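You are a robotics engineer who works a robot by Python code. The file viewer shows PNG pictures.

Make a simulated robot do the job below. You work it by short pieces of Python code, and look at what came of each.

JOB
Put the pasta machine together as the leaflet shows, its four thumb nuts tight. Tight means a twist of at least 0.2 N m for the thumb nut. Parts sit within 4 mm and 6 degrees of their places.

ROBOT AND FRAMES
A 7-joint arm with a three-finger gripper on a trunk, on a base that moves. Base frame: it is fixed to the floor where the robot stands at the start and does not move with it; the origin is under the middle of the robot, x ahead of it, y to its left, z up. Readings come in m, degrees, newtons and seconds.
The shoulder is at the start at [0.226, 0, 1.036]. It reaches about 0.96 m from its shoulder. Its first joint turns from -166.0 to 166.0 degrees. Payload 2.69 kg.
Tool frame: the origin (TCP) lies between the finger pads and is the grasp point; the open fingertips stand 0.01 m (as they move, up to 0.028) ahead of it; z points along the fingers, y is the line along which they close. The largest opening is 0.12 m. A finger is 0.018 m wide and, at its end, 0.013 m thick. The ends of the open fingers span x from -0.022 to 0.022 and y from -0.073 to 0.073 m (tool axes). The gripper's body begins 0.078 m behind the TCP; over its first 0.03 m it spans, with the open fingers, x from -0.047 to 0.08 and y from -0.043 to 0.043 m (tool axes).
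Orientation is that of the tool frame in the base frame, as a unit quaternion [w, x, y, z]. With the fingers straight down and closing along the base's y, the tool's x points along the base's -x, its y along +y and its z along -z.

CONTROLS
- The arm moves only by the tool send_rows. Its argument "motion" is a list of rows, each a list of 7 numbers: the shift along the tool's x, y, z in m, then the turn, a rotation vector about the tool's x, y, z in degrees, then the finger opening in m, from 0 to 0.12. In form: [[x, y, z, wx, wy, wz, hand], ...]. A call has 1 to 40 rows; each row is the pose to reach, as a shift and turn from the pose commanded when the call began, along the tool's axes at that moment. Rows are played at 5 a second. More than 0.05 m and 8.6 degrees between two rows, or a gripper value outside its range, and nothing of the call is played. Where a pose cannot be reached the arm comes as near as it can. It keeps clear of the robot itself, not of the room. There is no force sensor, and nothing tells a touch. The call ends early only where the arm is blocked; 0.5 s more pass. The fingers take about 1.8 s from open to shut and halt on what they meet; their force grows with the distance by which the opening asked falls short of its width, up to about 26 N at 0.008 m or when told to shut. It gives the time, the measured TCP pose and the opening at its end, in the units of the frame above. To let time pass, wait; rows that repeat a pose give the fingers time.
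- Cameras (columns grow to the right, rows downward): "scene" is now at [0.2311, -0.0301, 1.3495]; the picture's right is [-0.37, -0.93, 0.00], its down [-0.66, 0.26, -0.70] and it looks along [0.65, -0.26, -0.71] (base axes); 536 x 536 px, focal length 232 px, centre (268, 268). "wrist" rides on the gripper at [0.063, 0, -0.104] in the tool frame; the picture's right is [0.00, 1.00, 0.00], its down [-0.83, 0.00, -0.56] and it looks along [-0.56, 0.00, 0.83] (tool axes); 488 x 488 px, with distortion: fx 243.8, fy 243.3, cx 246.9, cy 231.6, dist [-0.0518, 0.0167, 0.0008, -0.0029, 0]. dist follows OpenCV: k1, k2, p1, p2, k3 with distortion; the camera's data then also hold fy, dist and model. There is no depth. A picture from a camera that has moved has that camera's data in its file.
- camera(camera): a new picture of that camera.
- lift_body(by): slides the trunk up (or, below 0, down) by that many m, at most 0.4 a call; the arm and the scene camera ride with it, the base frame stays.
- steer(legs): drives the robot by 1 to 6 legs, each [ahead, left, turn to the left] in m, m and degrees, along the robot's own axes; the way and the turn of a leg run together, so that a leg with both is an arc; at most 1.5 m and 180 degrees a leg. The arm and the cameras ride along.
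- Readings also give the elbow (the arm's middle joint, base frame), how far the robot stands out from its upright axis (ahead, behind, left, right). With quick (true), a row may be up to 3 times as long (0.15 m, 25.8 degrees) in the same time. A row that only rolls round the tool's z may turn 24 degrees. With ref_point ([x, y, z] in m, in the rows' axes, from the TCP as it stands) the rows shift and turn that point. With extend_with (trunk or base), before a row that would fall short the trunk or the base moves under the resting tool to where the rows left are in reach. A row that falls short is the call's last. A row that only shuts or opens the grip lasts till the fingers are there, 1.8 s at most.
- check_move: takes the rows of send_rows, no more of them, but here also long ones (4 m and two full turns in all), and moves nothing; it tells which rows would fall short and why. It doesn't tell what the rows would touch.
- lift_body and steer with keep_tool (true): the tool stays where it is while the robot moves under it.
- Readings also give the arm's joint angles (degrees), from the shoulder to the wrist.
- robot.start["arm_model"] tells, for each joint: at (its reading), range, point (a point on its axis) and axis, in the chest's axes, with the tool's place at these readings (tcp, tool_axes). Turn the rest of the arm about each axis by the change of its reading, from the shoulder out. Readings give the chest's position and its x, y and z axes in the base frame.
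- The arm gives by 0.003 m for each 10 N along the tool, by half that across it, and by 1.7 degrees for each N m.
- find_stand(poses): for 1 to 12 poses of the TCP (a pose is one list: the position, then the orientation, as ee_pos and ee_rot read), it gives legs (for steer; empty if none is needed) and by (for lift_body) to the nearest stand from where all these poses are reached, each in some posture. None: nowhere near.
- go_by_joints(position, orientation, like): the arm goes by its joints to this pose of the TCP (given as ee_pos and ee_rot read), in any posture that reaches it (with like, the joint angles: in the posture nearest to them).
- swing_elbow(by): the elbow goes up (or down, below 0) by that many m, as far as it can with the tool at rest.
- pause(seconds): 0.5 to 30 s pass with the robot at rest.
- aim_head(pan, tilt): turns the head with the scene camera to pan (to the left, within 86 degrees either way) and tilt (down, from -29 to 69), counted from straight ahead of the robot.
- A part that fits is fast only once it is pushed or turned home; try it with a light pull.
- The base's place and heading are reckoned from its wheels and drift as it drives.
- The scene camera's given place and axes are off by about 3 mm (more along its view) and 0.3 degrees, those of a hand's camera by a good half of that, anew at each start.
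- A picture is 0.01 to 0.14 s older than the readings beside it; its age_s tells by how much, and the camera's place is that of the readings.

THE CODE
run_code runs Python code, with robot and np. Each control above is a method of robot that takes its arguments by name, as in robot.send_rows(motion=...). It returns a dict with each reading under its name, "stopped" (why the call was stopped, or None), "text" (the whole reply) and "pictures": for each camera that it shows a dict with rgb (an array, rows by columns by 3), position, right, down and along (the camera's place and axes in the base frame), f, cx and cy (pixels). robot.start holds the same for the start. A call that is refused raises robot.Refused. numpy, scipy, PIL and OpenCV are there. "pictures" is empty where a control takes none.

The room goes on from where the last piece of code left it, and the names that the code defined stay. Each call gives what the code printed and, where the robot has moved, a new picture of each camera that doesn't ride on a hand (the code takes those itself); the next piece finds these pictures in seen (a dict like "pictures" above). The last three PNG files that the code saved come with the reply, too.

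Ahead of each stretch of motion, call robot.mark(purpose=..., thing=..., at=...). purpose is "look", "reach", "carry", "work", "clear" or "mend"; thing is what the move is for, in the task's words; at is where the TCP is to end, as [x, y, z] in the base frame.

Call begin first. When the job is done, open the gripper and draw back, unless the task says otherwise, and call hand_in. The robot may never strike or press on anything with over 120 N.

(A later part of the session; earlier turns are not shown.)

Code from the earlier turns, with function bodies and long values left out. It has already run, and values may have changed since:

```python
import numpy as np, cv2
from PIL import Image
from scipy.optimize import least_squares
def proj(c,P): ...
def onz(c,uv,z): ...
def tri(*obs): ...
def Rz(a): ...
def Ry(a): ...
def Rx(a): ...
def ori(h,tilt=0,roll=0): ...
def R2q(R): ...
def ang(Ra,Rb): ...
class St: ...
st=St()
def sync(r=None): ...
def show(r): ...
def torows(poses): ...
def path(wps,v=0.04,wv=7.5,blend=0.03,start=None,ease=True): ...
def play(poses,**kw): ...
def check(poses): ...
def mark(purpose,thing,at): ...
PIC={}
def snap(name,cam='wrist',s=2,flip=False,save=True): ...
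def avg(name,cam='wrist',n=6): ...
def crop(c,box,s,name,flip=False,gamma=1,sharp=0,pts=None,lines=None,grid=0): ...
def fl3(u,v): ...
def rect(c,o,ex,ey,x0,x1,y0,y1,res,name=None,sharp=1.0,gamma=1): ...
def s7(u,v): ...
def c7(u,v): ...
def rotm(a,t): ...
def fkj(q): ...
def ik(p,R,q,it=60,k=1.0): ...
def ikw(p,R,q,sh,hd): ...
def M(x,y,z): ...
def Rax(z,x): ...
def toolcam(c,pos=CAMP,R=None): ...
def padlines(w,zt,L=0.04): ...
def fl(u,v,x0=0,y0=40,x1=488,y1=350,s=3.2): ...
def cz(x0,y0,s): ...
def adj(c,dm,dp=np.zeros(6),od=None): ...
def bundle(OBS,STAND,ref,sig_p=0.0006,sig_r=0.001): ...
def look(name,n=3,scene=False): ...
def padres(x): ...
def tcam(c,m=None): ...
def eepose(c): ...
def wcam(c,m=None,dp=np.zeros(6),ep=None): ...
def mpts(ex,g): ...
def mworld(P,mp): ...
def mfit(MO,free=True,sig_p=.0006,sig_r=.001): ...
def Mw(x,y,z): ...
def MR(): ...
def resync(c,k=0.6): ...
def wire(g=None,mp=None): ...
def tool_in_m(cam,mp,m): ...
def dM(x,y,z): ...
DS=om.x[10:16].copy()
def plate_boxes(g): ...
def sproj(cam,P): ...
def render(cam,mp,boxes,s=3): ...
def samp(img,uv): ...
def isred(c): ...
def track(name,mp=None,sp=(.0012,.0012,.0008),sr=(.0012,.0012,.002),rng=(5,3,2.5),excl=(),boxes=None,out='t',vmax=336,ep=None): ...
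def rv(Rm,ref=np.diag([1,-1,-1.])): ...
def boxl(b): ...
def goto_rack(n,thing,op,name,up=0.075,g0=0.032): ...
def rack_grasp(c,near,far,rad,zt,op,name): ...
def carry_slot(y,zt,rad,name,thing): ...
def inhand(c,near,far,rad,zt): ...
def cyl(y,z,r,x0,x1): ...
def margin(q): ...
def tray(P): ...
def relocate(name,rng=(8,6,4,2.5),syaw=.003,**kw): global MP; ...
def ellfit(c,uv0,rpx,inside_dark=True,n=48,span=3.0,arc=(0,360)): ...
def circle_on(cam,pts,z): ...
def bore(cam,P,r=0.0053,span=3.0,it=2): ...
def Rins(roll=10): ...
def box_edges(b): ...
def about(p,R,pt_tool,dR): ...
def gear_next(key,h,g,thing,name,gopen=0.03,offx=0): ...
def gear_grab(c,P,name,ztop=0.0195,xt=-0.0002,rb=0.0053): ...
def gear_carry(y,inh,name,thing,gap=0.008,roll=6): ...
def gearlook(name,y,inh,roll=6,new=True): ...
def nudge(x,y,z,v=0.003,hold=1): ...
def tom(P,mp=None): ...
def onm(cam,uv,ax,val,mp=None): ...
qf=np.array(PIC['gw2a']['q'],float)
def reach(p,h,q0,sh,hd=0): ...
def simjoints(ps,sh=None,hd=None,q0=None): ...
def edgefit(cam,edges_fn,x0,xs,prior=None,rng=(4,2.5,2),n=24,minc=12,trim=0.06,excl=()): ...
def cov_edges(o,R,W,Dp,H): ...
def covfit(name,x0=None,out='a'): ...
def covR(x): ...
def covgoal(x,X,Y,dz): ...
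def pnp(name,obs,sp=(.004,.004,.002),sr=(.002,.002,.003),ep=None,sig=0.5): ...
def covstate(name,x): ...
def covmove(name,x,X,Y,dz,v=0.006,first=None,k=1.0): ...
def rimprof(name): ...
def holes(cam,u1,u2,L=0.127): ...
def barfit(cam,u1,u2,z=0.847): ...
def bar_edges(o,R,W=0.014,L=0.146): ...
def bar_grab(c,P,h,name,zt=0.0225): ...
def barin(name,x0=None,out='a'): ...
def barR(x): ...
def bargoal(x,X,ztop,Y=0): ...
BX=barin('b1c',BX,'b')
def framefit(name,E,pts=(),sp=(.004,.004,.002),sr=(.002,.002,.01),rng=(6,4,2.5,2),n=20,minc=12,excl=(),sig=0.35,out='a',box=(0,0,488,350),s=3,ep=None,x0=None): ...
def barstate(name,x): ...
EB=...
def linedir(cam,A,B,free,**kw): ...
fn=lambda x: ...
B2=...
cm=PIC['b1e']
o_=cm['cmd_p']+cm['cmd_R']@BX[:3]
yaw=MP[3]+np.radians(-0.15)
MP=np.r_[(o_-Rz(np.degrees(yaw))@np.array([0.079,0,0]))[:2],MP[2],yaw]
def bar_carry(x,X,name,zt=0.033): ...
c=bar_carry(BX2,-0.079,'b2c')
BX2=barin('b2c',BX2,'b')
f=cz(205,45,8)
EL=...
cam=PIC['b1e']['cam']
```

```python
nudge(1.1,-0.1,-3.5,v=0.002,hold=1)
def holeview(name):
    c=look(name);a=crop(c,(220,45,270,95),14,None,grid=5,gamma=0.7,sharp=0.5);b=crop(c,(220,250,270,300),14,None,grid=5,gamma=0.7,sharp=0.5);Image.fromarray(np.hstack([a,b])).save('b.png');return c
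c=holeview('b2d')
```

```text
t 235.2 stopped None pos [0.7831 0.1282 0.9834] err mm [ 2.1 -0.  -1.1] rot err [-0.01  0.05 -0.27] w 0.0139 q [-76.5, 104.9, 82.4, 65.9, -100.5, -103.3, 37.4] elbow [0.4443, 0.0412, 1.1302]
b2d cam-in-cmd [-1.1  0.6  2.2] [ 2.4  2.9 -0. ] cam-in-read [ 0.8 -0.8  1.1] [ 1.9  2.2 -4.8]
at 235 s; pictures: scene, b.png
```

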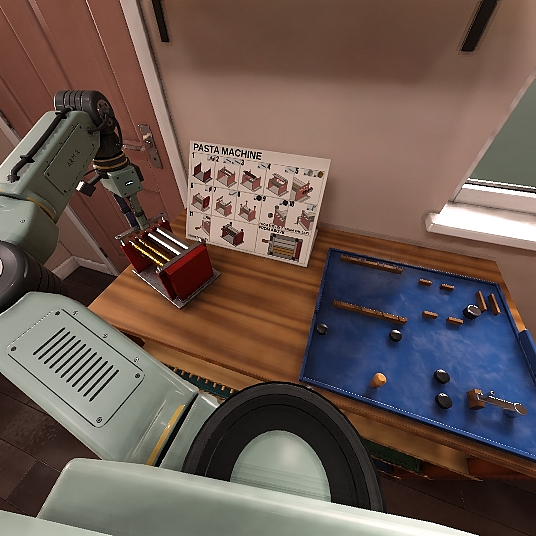

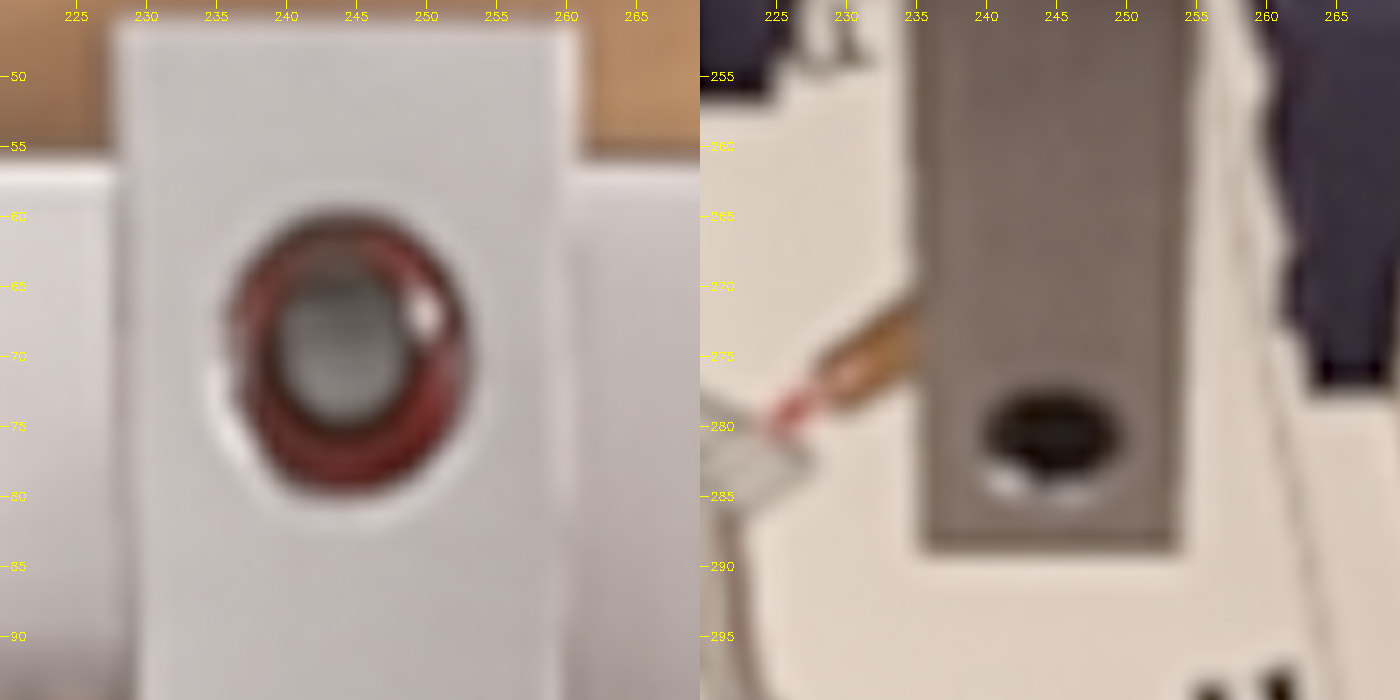

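```python
pm,Rm=framefit('b2d',EL[:1]+EL[2:4],[((-79,-63.5,20.7),(244.0,69.2))],excl=[(222,40,266,70)],out=None);hf,hr=barstate('b2d',BX2);cam=c['cam']
y1=linedir(cam,(-100,-75,-106),(70,-75,-106),1,excl=[(222,40,266,70)],rng=(2,1.5))
y2=linedir(cam,(-20,38+8.5,-16.3+9.5),(60,38+8.5,-16.3+9.5),1,rng=(3,2))
rel=-np.degrees((hr[0]-hf[0])/0.127)-(y1+y2)/2;print('rel yaw',rel)
if abs(rel)<0.35:
    ps=path([(st.p+dM(0.0001,-0.0002,-0.009),None,None,0.002)]);r=play(ps+ps[-1:]);c=holeview('b2e')
```

```text
b2d per edge [(19, -0.79), (20, 0.06), (20, 0.13)] pts [[0.0, -0.1]] 
 dx [-0.1 -0.  -0.9 -1.  -1.9 -0.5] sd [0.1 0.2 1.9 1.8 1.8 1.3] tool [-78.39   1.41  50.05]
hole bottoms: front [-79.19 -62.3   20.88] rear [-78.38  64.7   20.16] rot [-0.32 -0.04 -0.36]
edges 30 of 40 med 0.21 per edge [(30, -0.05)]
   off [-0.6176 -0.4355] yaw 0.06
edges 40 of 40 med 0.01 per edge [(40, 0.0)]
   off [1.1755 0.999 ] yaw -0.13
rel yaw -0.33102954260270656
t 236.8 stopped None pos [0.7829 0.1297 0.9735] err mm [ 2.1  1.5 -2. ] rot err [-0.15 -0.03 -0.16] w 0.0139 q [-76.9, 104.0, 82.6, 66.8, -99.9, -102.7, 37.1] elbow [0.4421, 0.0444, 1.128]
b2e cam-in-cmd [-1.   1.2  1.8] [ 3.   1.8 -0.5] cam-in-read [-0.  -1.5 -0.3] [ 1.   3.6 -3.3]
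at 237 s; pictures: scene, b.png
```

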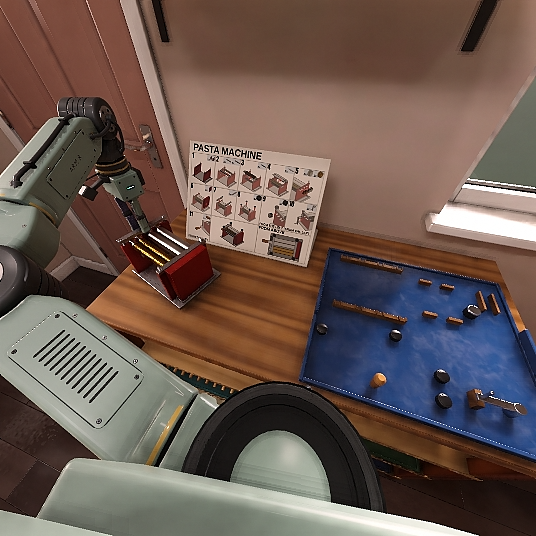

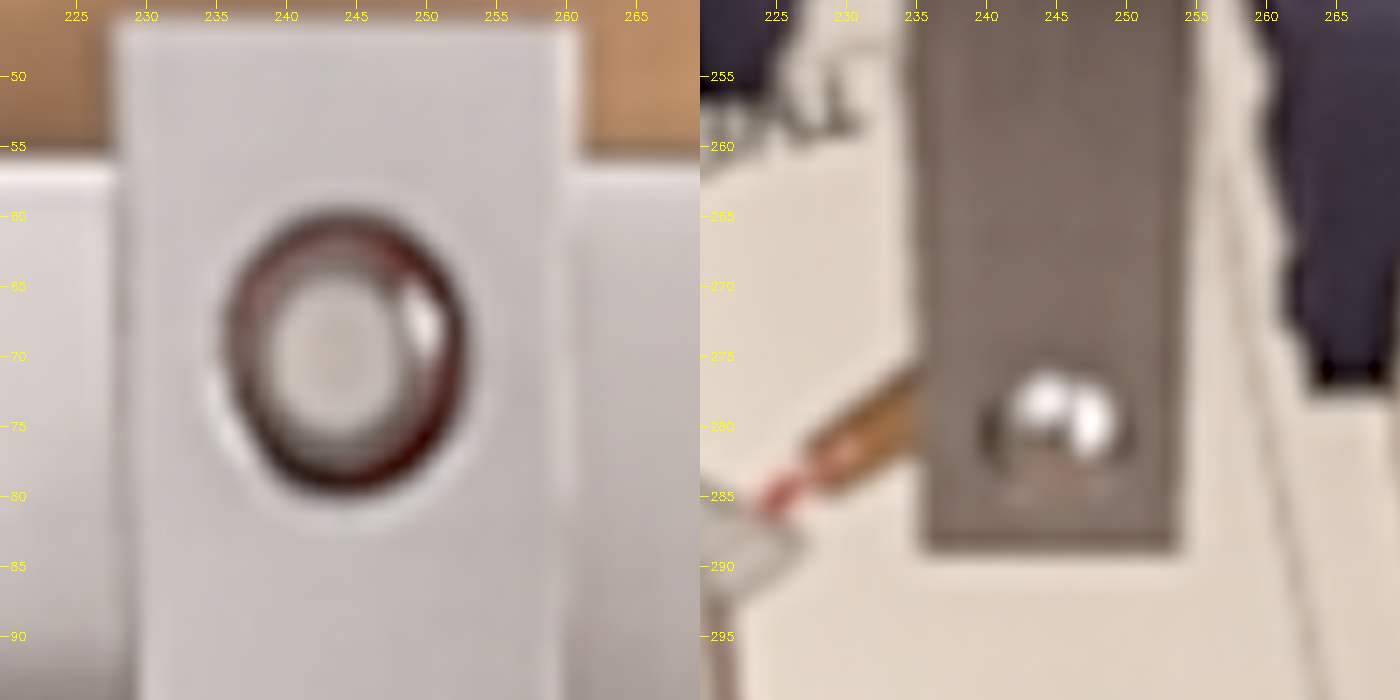

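```python
ps=path([(st.p+dM(0,0,-0.0125),None,None,0.003)]);pe=ps[-1][0];r=play(ps+ps[-1:])
c=look('b2f')
mark('clear','clamp bar',pe+[0,0,0.06])
r=play([(pe,st.R,0.022)]+path([(pe+[0,0,0.06],None,0.034,0.02)],start=(pe,st.R,0.022)))
c=look('b2g')
EL=[((-70,-75,-106),(70,-75,-106)),((75,-72,-100),(75,-72,-5)),((75,72,-45),(75,72,-3)),((75,-72,-106),(75,-55,-106))]
crop(wcam(c),(0,0,488,350),3,'a',grid=20,gamma=0.7)
a=crop(PIC['b2f'],(200,35,290,135),7,None,grid=5,gamma=0.7,sharp=0.5);b=crop(PIC['b2f'],(200,210,290,310),7,None,grid=5,gamma=0.7,sharp=0.5);Image.fromarray(np.hstack([a,b])).save('b.png')
s=avg('sD','scene',n=4)
```

```text
t 238.3 stopped None pos [0.782  0.1293 0.9634] err mm [1.2 1.1 0.4] rot err [-0.04 -0.06 -0.16] w 0.0139 q [-77.3, 103.0, 82.6, 68.0, -99.3, -101.8, 36.5] elbow [0.4382, 0.0438, 1.1228]
b2f cam-in-cmd [-0.4  0.2  0.1] [-0.1 -3.1 -2.1] cam-in-read [ 0.  -1.5  0.4] [-0.2 -1.9 -4.9]
t 240.5 stopped None pos [0.7824 0.1285 1.0219] err mm [ 1.6  0.3 -1.1] rot err [-0.18 -0.14 -0.05] w 0.0346 q [-75.0, 107.7, 80.6, 61.8, -101.5, -106.5, 38.9] elbow [0.4529, 0.033, 1.1505]
b2g cam-in-cmd [-0.6  0.2  2.3] [ 0.2 -3.3 -3.4] cam-in-read [ 0.3 -1.   0.9] [-1.3  0.3 -4.2]
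at 240 s; pictures: scene, a.png, b.png
```

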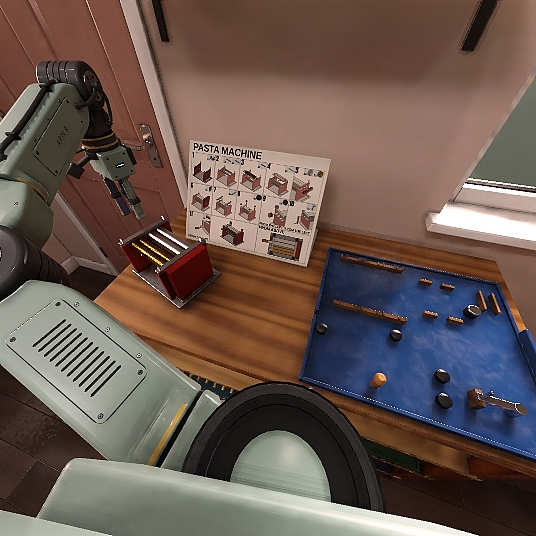

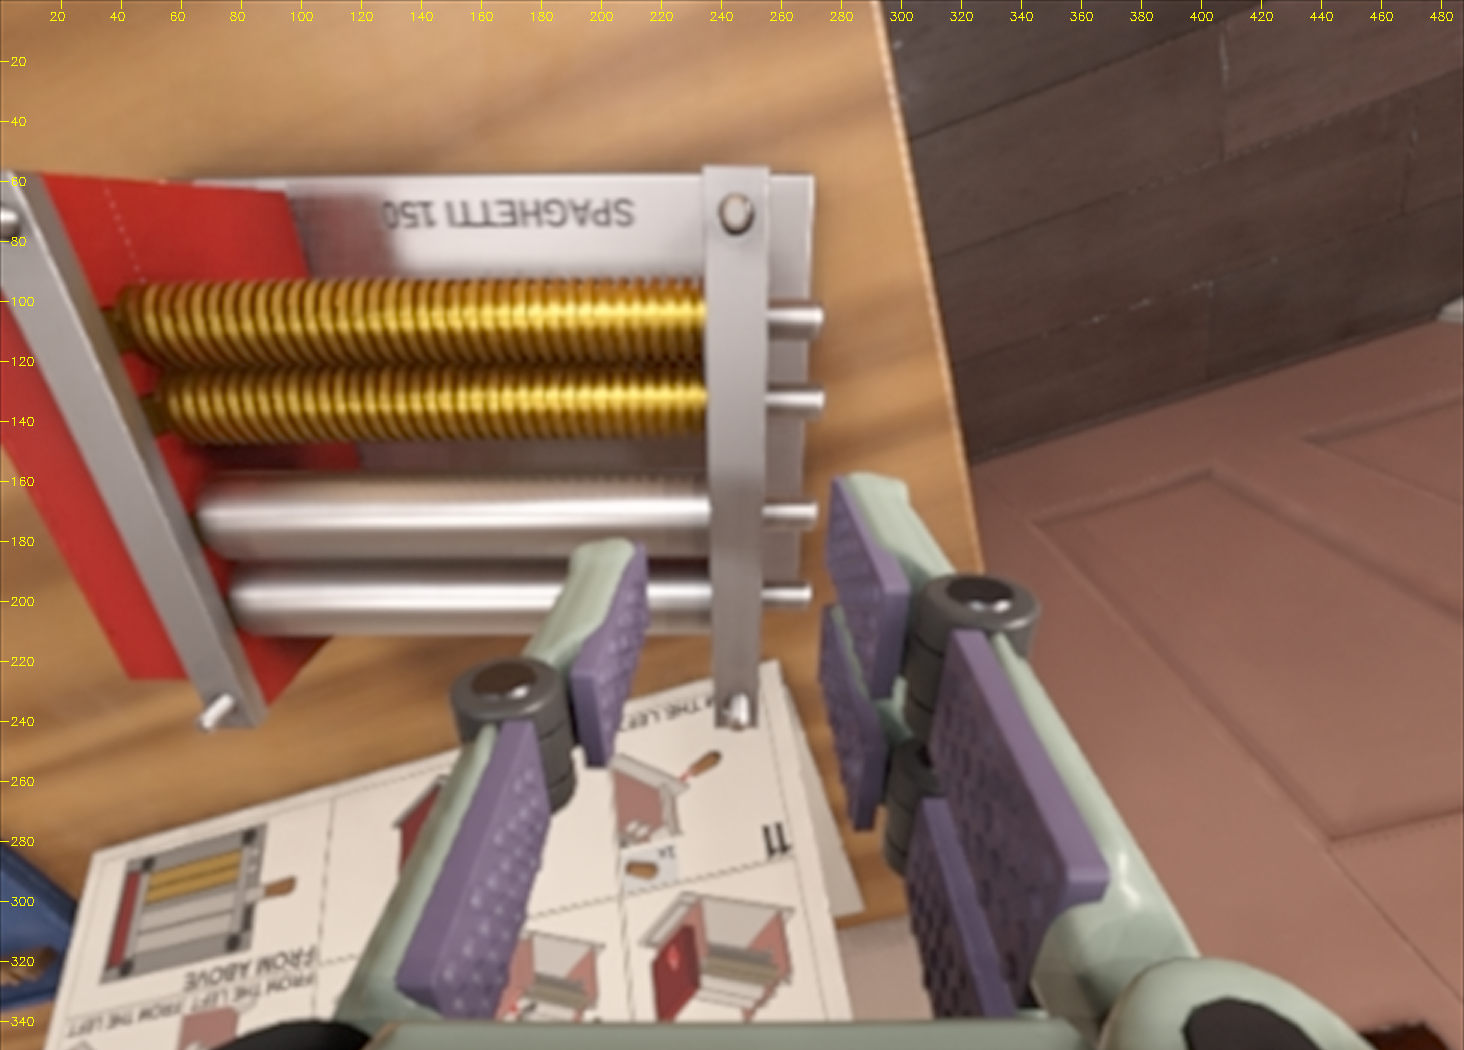

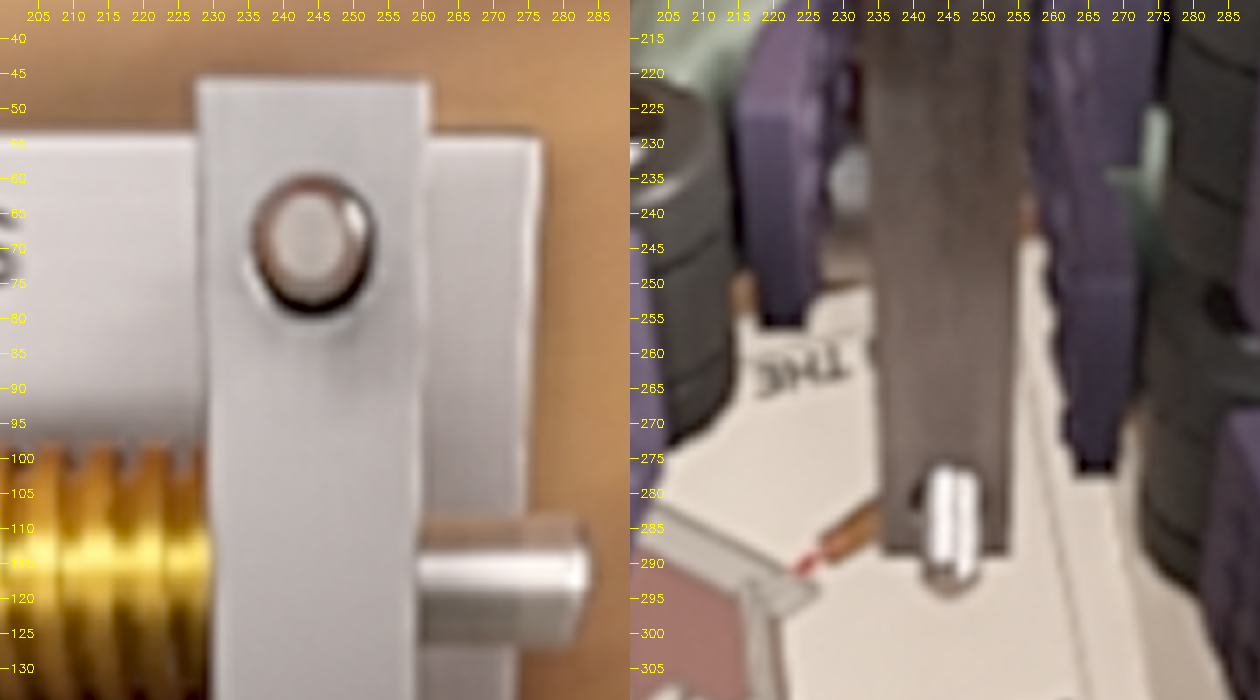

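```python
pm,Rm=framefit('b2g',EL,[((-79,-63.5,20.7),(245,70.7)),((79,63.5,20.7),(69.3,239.3))],out=None,excl=[(228,40,262,70)]);cam=c['cam']
for X in(-0.079,0.079):
    fn=lambda x:[e for e,k in zip(bar_edges(Mw(x[0],x[1],x[2]),MR()@Rz(90+x[3])@Ry(x[4]),0.0142,0.146),(1,X<0,1,1)) if k]
    x,L=edgefit(cam,fn,[X,0,0.006,0,0],[.001]*3+[1,1],prior=[.001,.001,.01,.5,3]);print('bar',x[:3]*1000,x[3:])
s=adj(PIC['sD'],DS);sb=adj(PIC['sB'],DS)
a=crop(s,(300,290,536,440),6,None,grid=10,gamma=0.7);Image.fromarray(a).save('a.png')
a=crop(s,(170,125,350,275),4,None,grid=10,gamma=1);b=crop(sb,(140,105,320,255),4,None,grid=10);Image.fromarray(np.hstack([a,b])).save('b.png')
ca=wcam(PIC['gb1a']);cb=wcam(PIC['gb1b'])
print('nutD',tri((ca,cz(150,30,6)(236,786)),(cb,cz(100,0,4)(245,790))))
a=crop(cb,(130,165,200,230),10,None,grid=5,gamma=0.6);b=crop(wcam(PIC['gw2a']),(325,0,395,65),10,None,grid=5,gamma=0.5);Image.fromarray(np.hstack([a,b])).save('c.png')
```

```text
b2g per edge [(19, -0.7), (20, 0.28), (20, 0.01), (4, -2.04)] pts [[-0.0, -0.2], [0.0, 0.2]] 
 dx [-0.  -0.   3.2 -1.1 -1.2 -0.6] sd [0.2 0.3 0.5 1.9 1.8 1.3] tool [-78.32   1.04  92.76]
edges 87 of 96 med 0.23 per edge [(23, -0.01), (19, 0.0), (24, -0.0), (21, 0.25)]
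bar [-78.79     0.8489   8.9992] [-0.2434 -1.013 ]
edges 28 of 72 med 0.09 per edge [(1, 0.23), (5, 0.03), (22, 0.06)]
bar [77.8721  0.9655  9.2919] [ 0.3263 -0.8688]
nutD (array([ 0.495 , -0.5938,  0.8444]), [0.6, 0.6])
at 240 s; pictures: a.png, b.png, c.png
```

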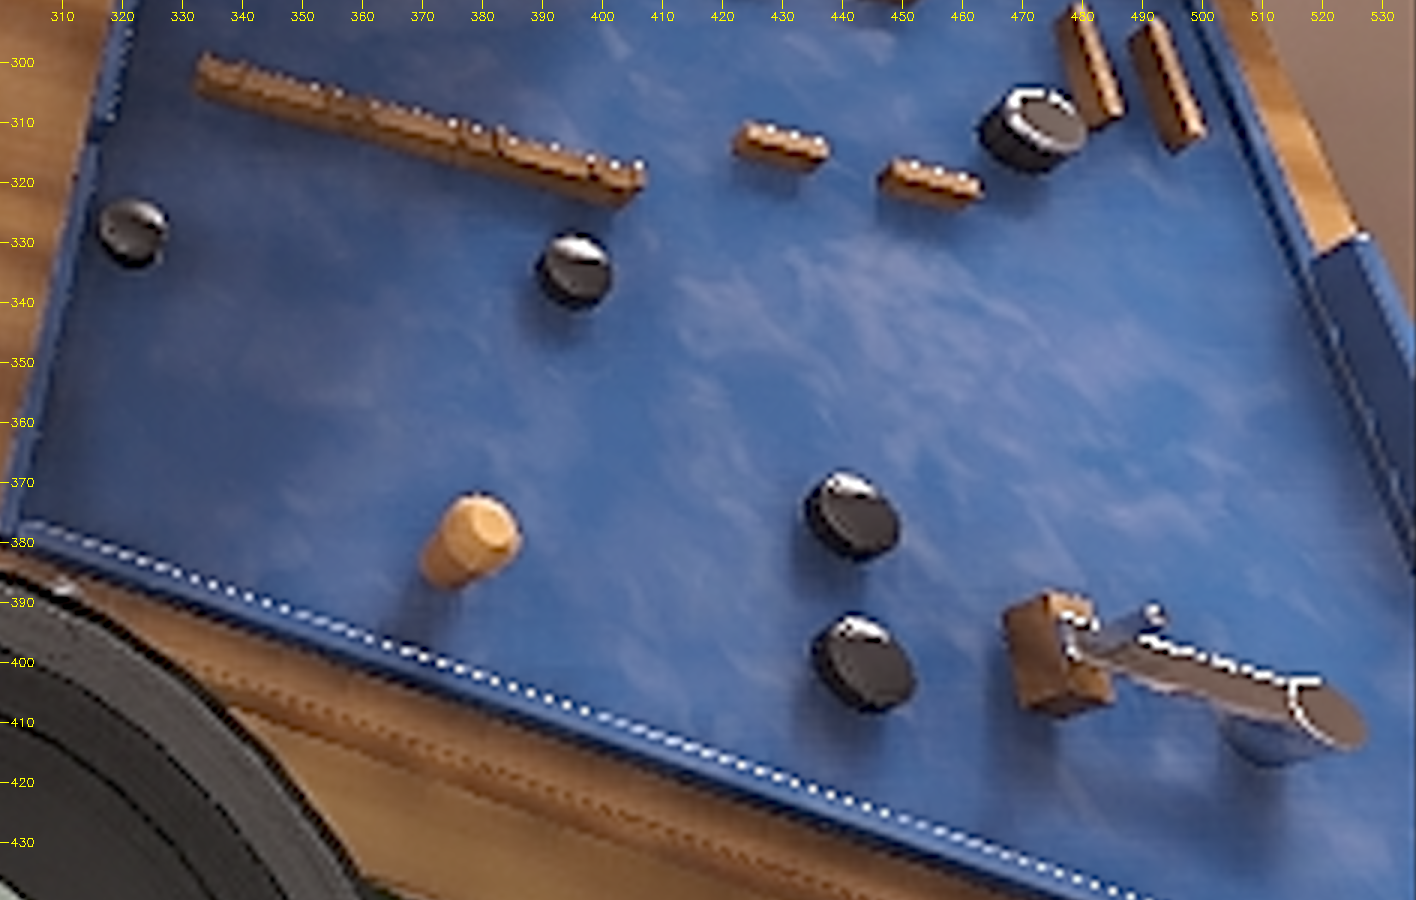

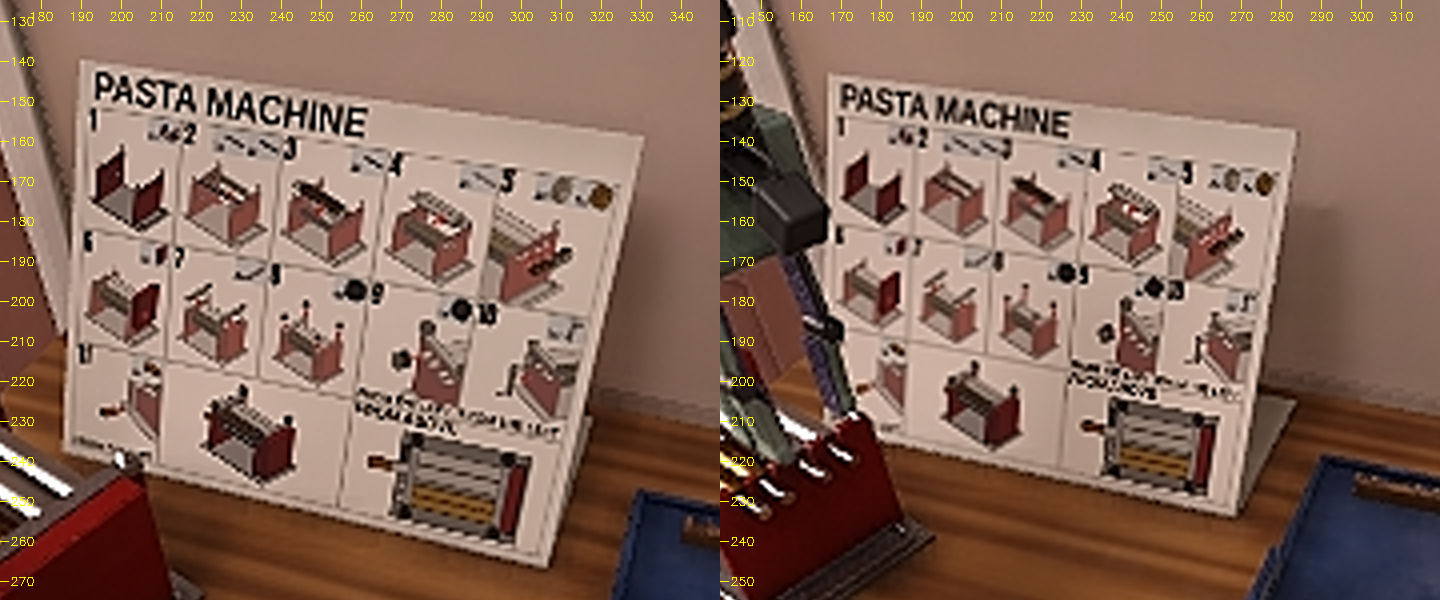

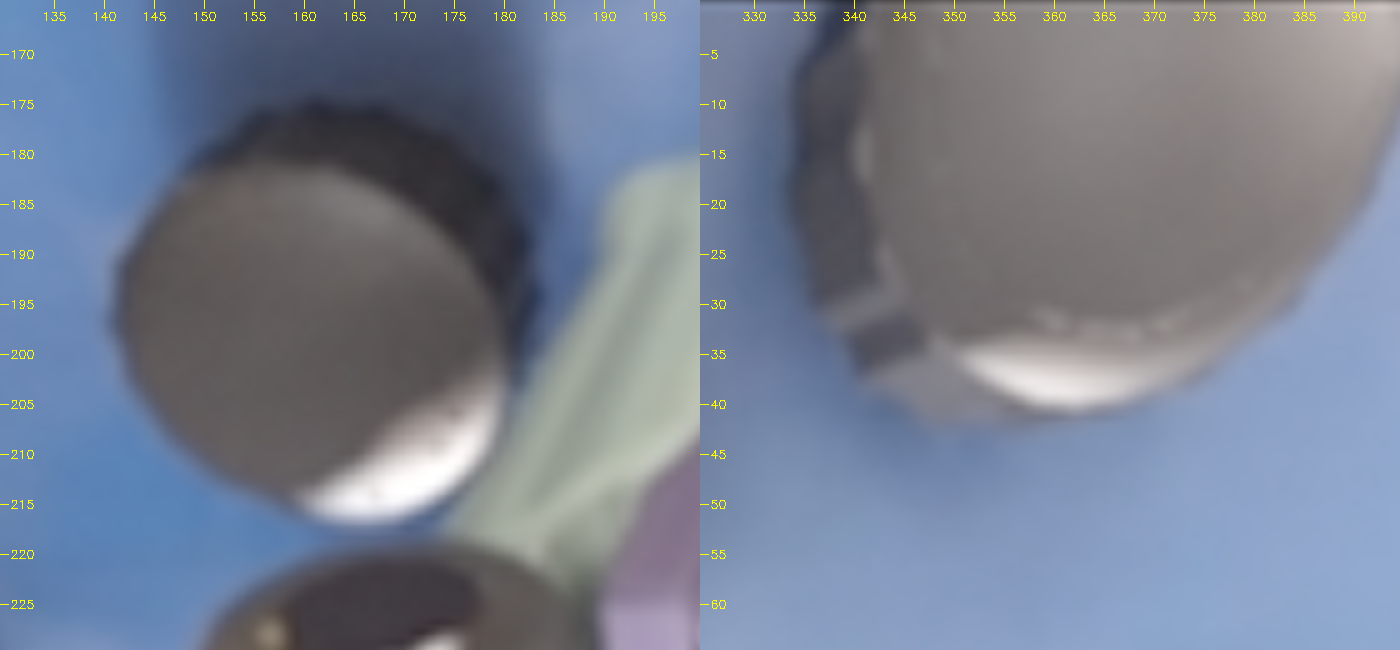

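```python
NUT={k:onz(s,uv,0.838) for k,uv in dict(A=(321.7,328),B=(395.3,334.3),C=(441.8,375.3),D=(443.5,399.8)).items()};print(NUT)
print('wrist: D',onz(cb,(161,197),0.838),'C',onz(ca,(207,207),0.838),'A',onz(ca,(474,155),0.838))
fa=cz(170,125,4);fb=cz(140,105,4)
for n,u,v in[('TL',(79,60),(828,73)),('TR',(644,136),(1298,130)),('BR',(548,566),(1238,516))]: print(n,tri((s,fa(*u)),(sb,fb(v[0]-720,v[1]))))
print('BL',onz(s,fa(62,450),0.822))
q=np.array(st.last['joint angles'],float);SH=np.array([0.330,-0.29,1.034])
STUD={'FR':(0.079,-0.0635),'RR':(0.079,0.0635),'FL':(-0.079,-0.0635),'RL':(-0.079,0.0635)}
for k,(x,y) in STUD.items(): print(k,Mw(x,y,0),reach(Mw(x,y,0.045),-28.7,q,SH))
for k in NUT: print(k,reach(NUT[k]+[0,0,0.02],0,qf,SH))
```

```text
{'A': array([ 0.6122, -0.3698,  0.838 ]), 'B': array([ 0.6213, -0.5394,  0.838 ]), 'C': array([ 0.541 , -0.6153,  0.838 ]), 'D': array([ 0.4935, -0.6031,  0.838 ])}
wrist: D [ 0.497  -0.5972  0.838 ] C [ 0.5423 -0.6087  0.838 ] A [ 0.615  -0.3667  0.838 ]
TL (array([1.0469, 0.0633, 1.0813]), [0.9, 0.9])
TR (array([ 0.9664, -0.3526,  1.0839]), [0.3, 0.3])
BR (array([ 0.8202, -0.3281,  0.8238]), [0.5, 0.5])
BL [0.8949 0.0891 0.822 ]
FR [0.6501 0.0218 0.932 ]   0.0 [-102  107   75  108 -111  -98   19]
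RR [ 0.7614 -0.0392  0.932 ]   0.0 [ -81  107   79   97 -109  -98   10]
FL [0.726  0.1604 0.932 ]   0.0 [ -86  107   86   71 -105 -100   41]
RL [0.8374 0.0993 0.932 ]   0.0 [ -68  107   88   58 -104 -100   37]
A   0.0 [ -57  100   81  142 -103  -88  -86]
B   0.0 [ -24  100   85  126 -101  -88 -103]
C   0.0 [  -7  100   85  126 -101  -88 -119]
D   0.0 [  -5  101   84  132 -102  -87 -127]
at 240 s; pictures: none, as the robot has not moved
```

```python
for k in NUT: NUT[k]=NUT[k]+[0.002,0.004,0]
def hpath(p0,h0,wps,**kw):
    "top-down path with headings given as plain numbers, so that long rolls go the right way"
    out=[];ph,pp=h0,np.array(p0)
    for w in wps:
        p,h=np.array(w[0]),w[1];n=int(abs(h-ph)//150)+1
        for i in range(1,n+1): out.append((pp+(p-pp)*i/n,ori(ph+(h-ph)*i/n))+tuple(w[2:]))
        ph,pp=h,p
    return path(out,**kw)
tgt=np.r_[NUT['B'][:2],0.885];mark('reach','thumb nut',np.r_[tgt[:2],0.858])
ps=hpath(st.p,-28.7,[(st.p+dM(0.24,0,-0.005),-12,0.034,0.045),(tgt+[0,0.02,0.05],20,0.034,0.045),(tgt,20,0.034,0.02)],blend=0.04);print(len(ps))
r=check(ps)
if 'every row is in reach' in r['text']:
    r=play(ps+ps[-1:]);c=look('n1a');cam=wcam(c);H=20
    crop(cam,(170,110,330,270),6,'a',grid=10,gamma=0.6,sharp=0.5,pts=[NUT['B']])
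```

```text
19
every row is in reach
t 244.8 stopped None pos [ 0.6225 -0.5347  0.8844] err mm [-0.8  0.7 -0.6] rot err [-0.04  0.23  0.15] w 0.0346 q [-24.8, 106.7, 84.0, 125.5, -107.3, -85.0, -120.6] elbow [0.6571, -0.173, 1.1392]
n1a cam-in-cmd [-2.1  0.3  2.1] [ 2.2  4.9 -6.8] cam-in-read [-2.3 -0.4  1.7] [ 2.9  1.  -4.2]
at 245 s; pictures: scene, a.png
```

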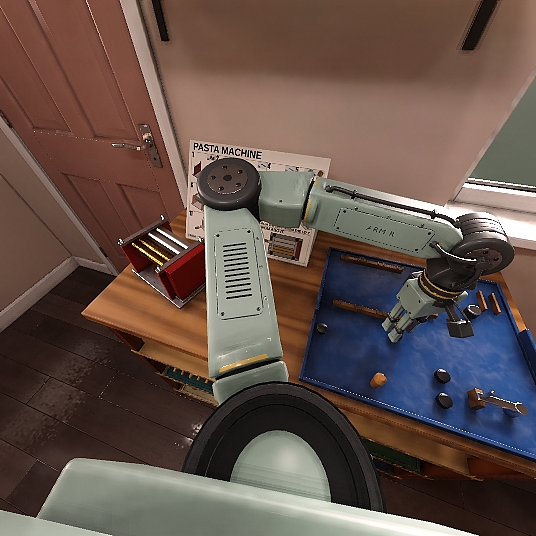

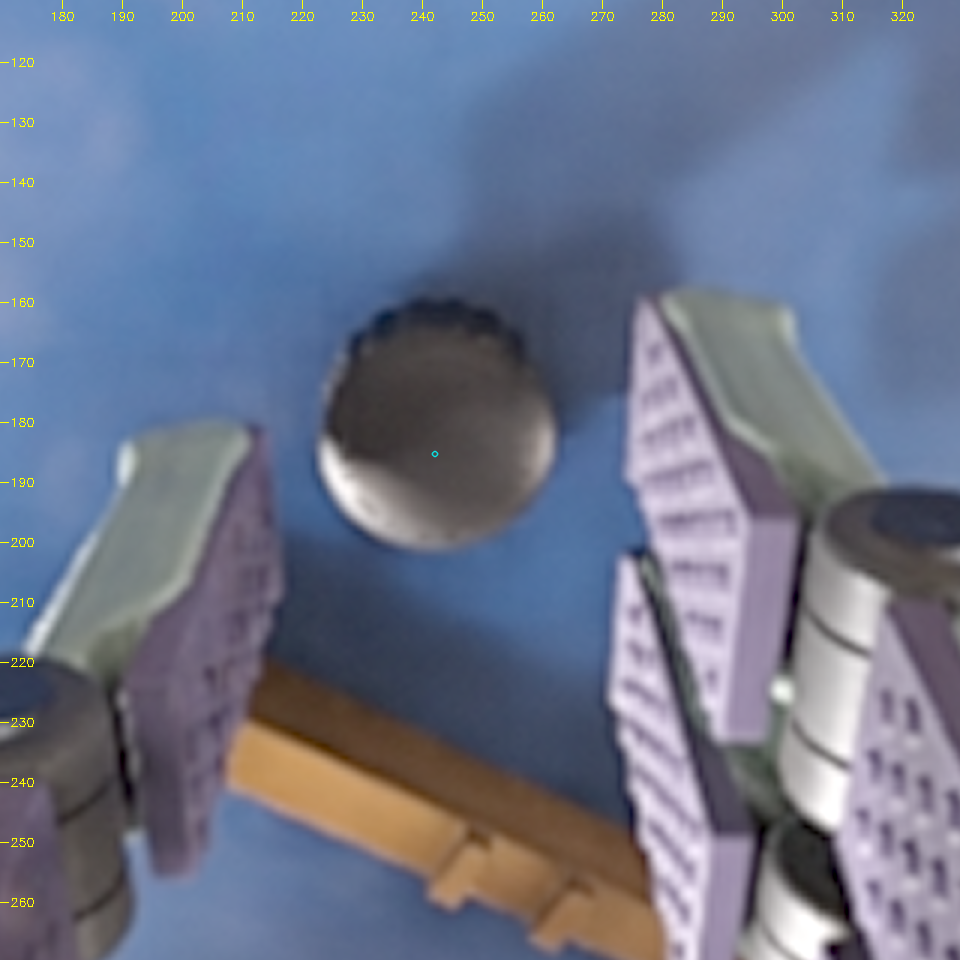

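```python
def curvefit(cam,curves_fn,x0,xs,prior=None,rng=(4,2.5,1.5),minc=8,verbose=True):
    "curves_fn(x) -> list of polylines (N,3); strongest colour edge near each point is fitted"
    img=cam['f32'];x=np.array(x0,float);x0=np.array(x0,float)
    for R_ in rng:
        C=curves_fn(x);uv=np.vstack([proj(cam,k) for k in C]);tg=np.vstack([np.gradient(proj(cam,k),axis=0) for k in C]);tg/=np.linalg.norm(tg,axis=1)[:,None];nn=np.c_[-tg[:,1],tg[:,0]];ids=np.concatenate([[i]*len(k) for i,k in enumerate(C)])
        ts=np.arange(-R_-1,R_+1.01,0.2);I=[];D=[]
        for i in range(len(uv)):
            pr=samp(img,uv[i]+nn[i]*ts[:,None]);g=np.linalg.norm(pr[10:]-pr[:-10],axis=1);j=g.argmax()
            if g[j]<minc or j in(0,len(g)-1): continue
            k=0.5*(g[j-1]-g[j+1])/(g[j-1]-2*g[j]+g[j+1]-1e-9);I.append(i);D.append(ts[j+5]+k*.2)
        I=np.array(I);tgt=uv[I]+nn[I]*np.array(D)[:,None];res=lambda x:((proj(cam,np.vstack(curves_fn(x))[I])-tgt)*nn[I]).sum(1)
        def f(x):
            r=res(x);r=np.sign(r)*.6*np.sqrt(np.log1p((r/.6)**2))/0.5
            return r if prior is None else np.r_[r,(x-x0)/np.array(prior)]
        x=least_squares(f,x,x_scale=xs).x
    r=res(x)
    if verbose: print('pts',len(I),'of',len(uv),'med',np.median(np.abs(r)).round(2),[round(float(np.median(r[ids[I]==k])),2) for k in np.unique(ids[I])])
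    return x,curves_fn(x)
def arc(o,ex,ey,r,a0,a1,n=30): a=np.radians(np.linspace(a0,a1,n))[:,None];return o+r*(np.cos(a)*ex+np.sin(a)*ey)
def cylarcs(cam,b,ax,r,h,r2=None,an=75,af=85):
    "near arc of the far end b and far arc of the near end b+ax*h"
    e=cam['position']-b;e-=ax*(e@ax);e/=np.linalg.norm(e);g=np.cross(ax,e)
    return [arc(b,e,g,r,-an,an),arc(b+ax*h,-e,g,r2 or r,-af,af)]
ZF=0.8245;UP=np.array([0,0,1.])
x,L=curvefit(cam,lambda x:cylarcs(cam,np.array([x[0],x[1],ZF]),UP,x[2],x[3]),[*onz(cam,(242.5,183),0.835)[:2],0.0125,0.012],[.001]*4);print(x)
NX=x;crop(cam,(205,140,285,220),12,'a',grid=10,gamma=0.6,sharp=0.5,lines=L)
for k in('gb1b',):
    cb=wcam(PIC[k]);x,L=curvefit(cb,lambda x:cylarcs(cb,np.array([x[0],x[1],ZF]),UP,x[2],x[3]),[*onz(cb,(161,197),0.836)[:2],0.0125,0.012],[.001]*4);print(x)
    crop(cb,(125,160,205,230),10,'b',grid=10,gamma=0.6,sharp=0.5,lines=L)
```

```text
pts 57 of 60 med 0.16 [-0.01, 0.0]
[ 0.6228 -0.5354  0.0126  0.0125]
pts 59 of 60 med 0.13 [-0.02, -0.01]
[ 0.4986 -0.5996  0.0129  0.0116]
at 245 s; pictures: a.png, b.png
```

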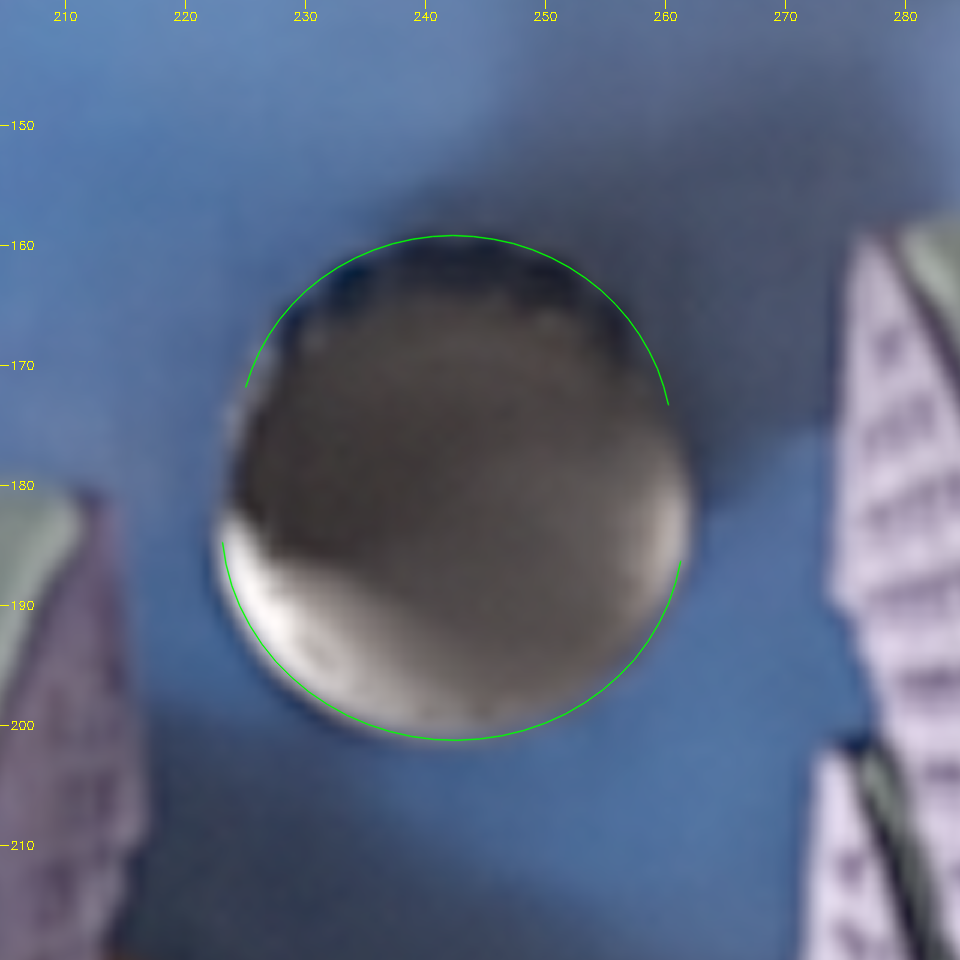

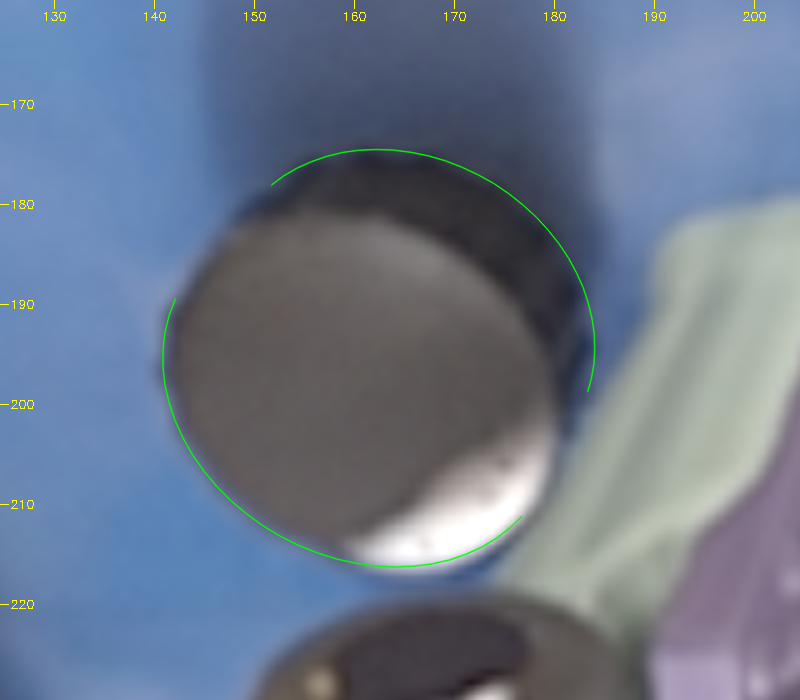

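```python
for k in('gb1a','gb1b','gb1c','gb2a','gb2b','gb2c'):
    cb=wcam(PIC[k]);out=[]
    for zb in(0.8245,0.8295):
        x,L=curvefit(cb,lambda x:cylarcs(cb,np.array([x[0],x[1],zb]),UP,x[2],x[3]),[*onz(cb,proj(cb,[0.4986,-0.5996,0.8245])[0],zb)[:2],0.0127,0.012],[.001]*4,verbose=False);out.append(np.round(x*1000,1))
    print(k,cb['position'],out)
a=crop(PIC['leaf2'],(205,0,275,50),10,None,gamma=0.45,flip=True);b=crop(PIC['gb1a'],(438,130,488,180),10,None,gamma=0.5);d=crop(PIC['cv1'],(340,290,380,330),12.5,None,gamma=0.5)
Image.fromarray(np.hstack([a,b,d])).save('a.png')
```

```text
gb1a [ 0.4618 -0.5185  1.0531] [array([ 498.9, -602.3,   13.7,   -1.9]), array([ 498.1, -600.4,   13.4,   -1.9])]
gb1b [ 0.4647 -0.5154  0.9818] [array([ 498.6, -599.6,   12.9,   11.6]), array([ 497.6, -596.9,   12.5,   11.3])]
gb1c [ 0.4648 -0.5166  0.9608] [array([ 498.6, -599.7,   13. ,   11.6]), array([ 497.4, -596.7,   12.5,   11.2])]
gb2a [ 0.4323 -0.488   0.9818] [array([ 502.1, -601.3,   15.3,    6.8]), array([ 499.7, -597.6,   14.6,    7.2])]
gb2b [ 0.4314 -0.4897  0.9676] [array([ 498.3, -600.7,   12.1,   12.3]), array([ 497.1, -597.3,   12.7,   10.2])]
gb2c [ 0.4376 -0.4915  0.9595] [array([ 498.1, -599.6,   11.6,   13.5]), array([ 495.9, -595.5,   11.2,   13. ])]
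at 245 s; pictures: a.png
```

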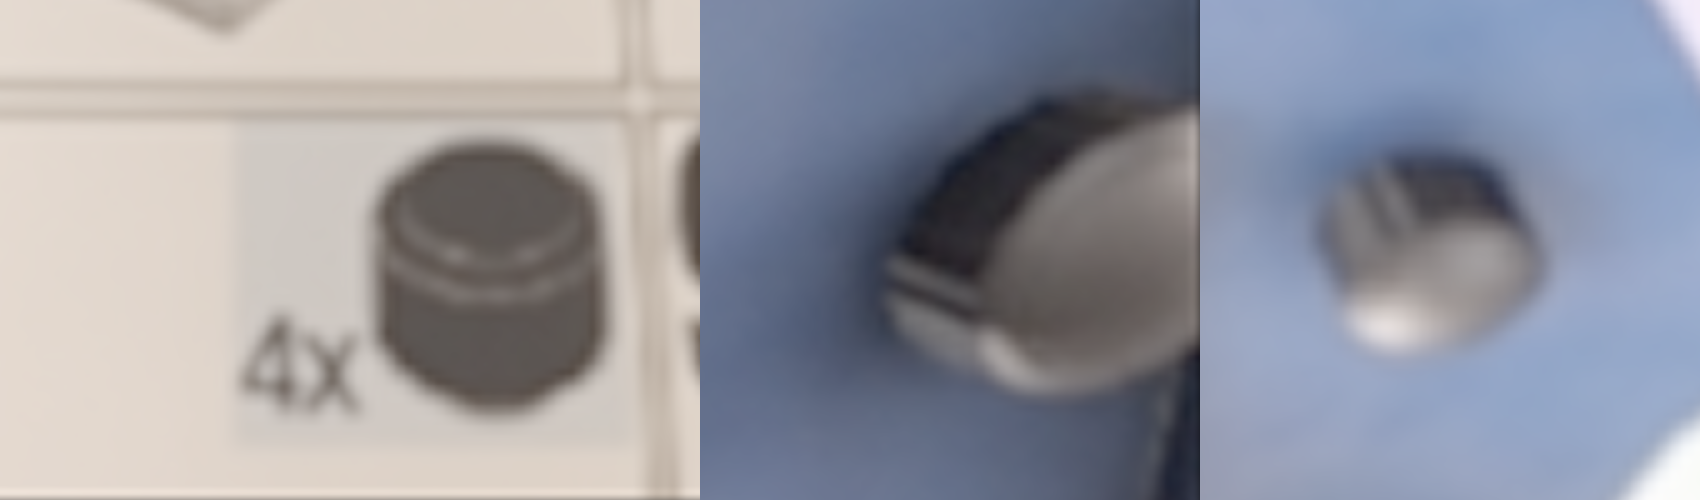

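```python
def nut_grab(c,b,name,zb=0.033,g=None):
    ep=eepose(c);t=(b-ep[0])@ep[1];d=t-np.array([-0.0002,0.0008,zb]);print('move',d*1000)
    dw=ep[1]@d;tg=st.p+dw
    ps=path([(st.p+dw*[1,1,0.4],None,g,0.009),(tg,None,g,0.007)],blend=0.004)
    r=play(ps+ps[-1:]+[(tg,st.R,0.0)]);return look(name)
def nutin(name,zb=None,out='a'):
    c=PIC[name];tc=tcam(c);ep=eepose(c);zb=(ep[0][2]-ZF) if zb is None else zb
    fn=lambda x:[k for k in cylarcs(tc,np.array([x[0],x[1],zb]),-UP,0.0127,x[2],an=55,af=55)]
    x,L=curvefit(tc,fn,[0,0.0008,0.0123],[.001]*3,prior=[.003,.003,.0005]);print('nut bottom in tool',x[:2]*1000,zb*1000,'h',x[2]*1000)
    if out: crop(tc,(200,155,290,245),10,out,grid=10,gamma=0.6,sharp=0.5,lines=L)
    return np.array([x[0],x[1],zb])
c=nut_grab(c,np.array([NX[0],NX[1],ZF]),'n1b');N1=nutin('n1b')
```

```text
move [ 0.9615 -1.9646 26.098 ]
t 246.8 stopped None pos [ 0.6236 -0.5369  0.8578] err mm [ 0.6  0.7 -1.1] rot err [-0.04  0.23  0.15] w 0.0239 q [-23.9, 104.8, 87.4, 126.2, -103.8, -83.2, -121.6] elbow [0.6609, -0.1766, 1.1268]
n1b cam-in-cmd [-0.3 -0.   0.4] [ 0.2  5.  -6.9] cam-in-read [ 0.9 -0.3 -0.4] [ 0.9  1.1 -4.3]
pts 31 of 60 med 0.23 [-0.3, 0.06]
nut bottom in tool [-0.8356  0.8594] 33.59307697094782 h 12.488155152576788
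at 247 s; pictures: scene, a.png
```

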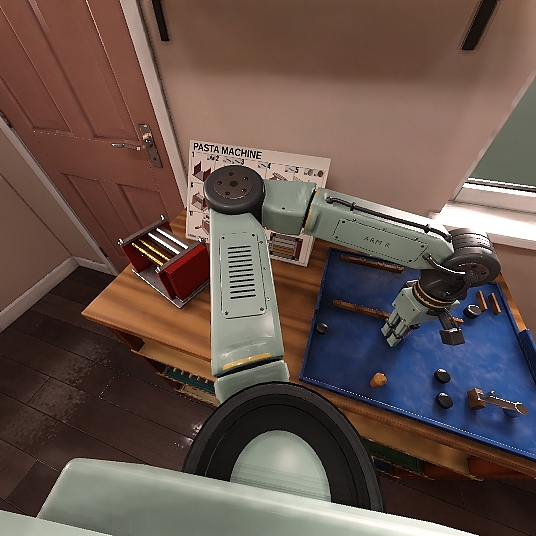

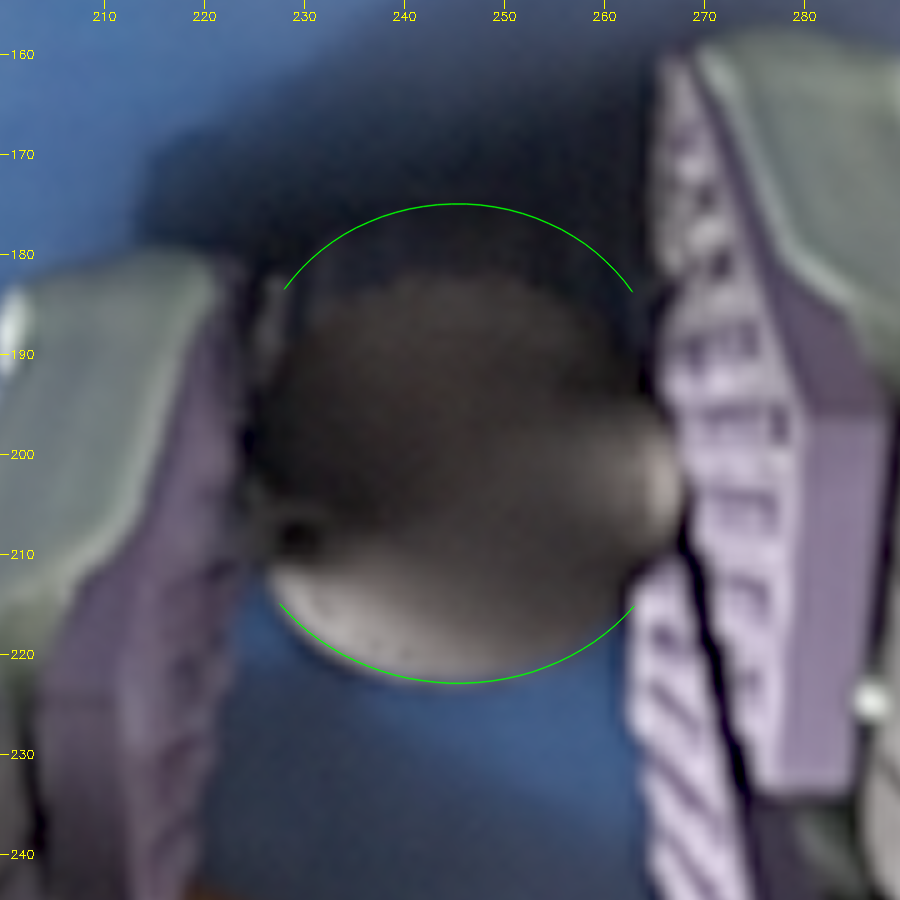

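```python
def nut_carry(key,h0,h1,inh,name,gap=0.032):
    x,y=STUD[key];R=ori(h1);tgt=Mw(x,y,0.0207+gap)-R@inh;p0=st.p.copy()
    mark('carry','thumb nut',Mw(x,y,0.015)-R@inh)
    hz=max(tgt[2]+0.012,1.01);dirn=(tgt-p0)*[1,1,0];D=np.linalg.norm(dirn);dirn/=D
    ps=hpath(p0,h0,[(p0+[0,0,0.03],h0,None,0.015),(p0+dirn*0.06+[0,0,0.11],h0+(h1-h0)*0.2,None,0.04),(np.r_[(tgt-dirn*0.03)[:2],hz],h1,None,0.045),(np.r_[tgt[:2],min(hz,tgt[2]+0.012)],h1,None,0.02),(tgt,h1,None,0.008)],blend=0.03,wv=8.2);print(len(ps))
    r=check(ps)
    if 'every row is in reach' in r['text']:
        r=play(ps+ps[-1:]*2);return look(name)
c=nut_carry('FR',20,148,N1,'n1c');H=148
crop(wcam(c),(0,0,488,350),3,'a',grid=20,gamma=0.7,lines=wire())
N1=nutin('n1c',N1[2],'b')
```

```text
22
every row is in reach
t 251.7 stopped None pos [0.6519 0.0231 1.0176] err mm [ 0.7  1.  -0.7] rot err [-0.19  0.17 -0.05] w 0.0239 q [-99.6, 108.5, 70.9, 103.8, -113.3, -103.1, -157.7] elbow [0.3041, 0.0504, 1.1581]
n1c cam-in-cmd [ 1.5 -1.7  0.4] [-3.8  0.3 -5.2] cam-in-read [ 1.4 -0.2 -0.4] [ 0.6  1.1 -6.1]
pts 60 of 60 med 0.21 [0.05, -0.0]
nut bottom in tool [-0.8834  0.777 ] 33.59307697094782 h 11.938378370329035
at 252 s; pictures: scene, a.png, b.png
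```

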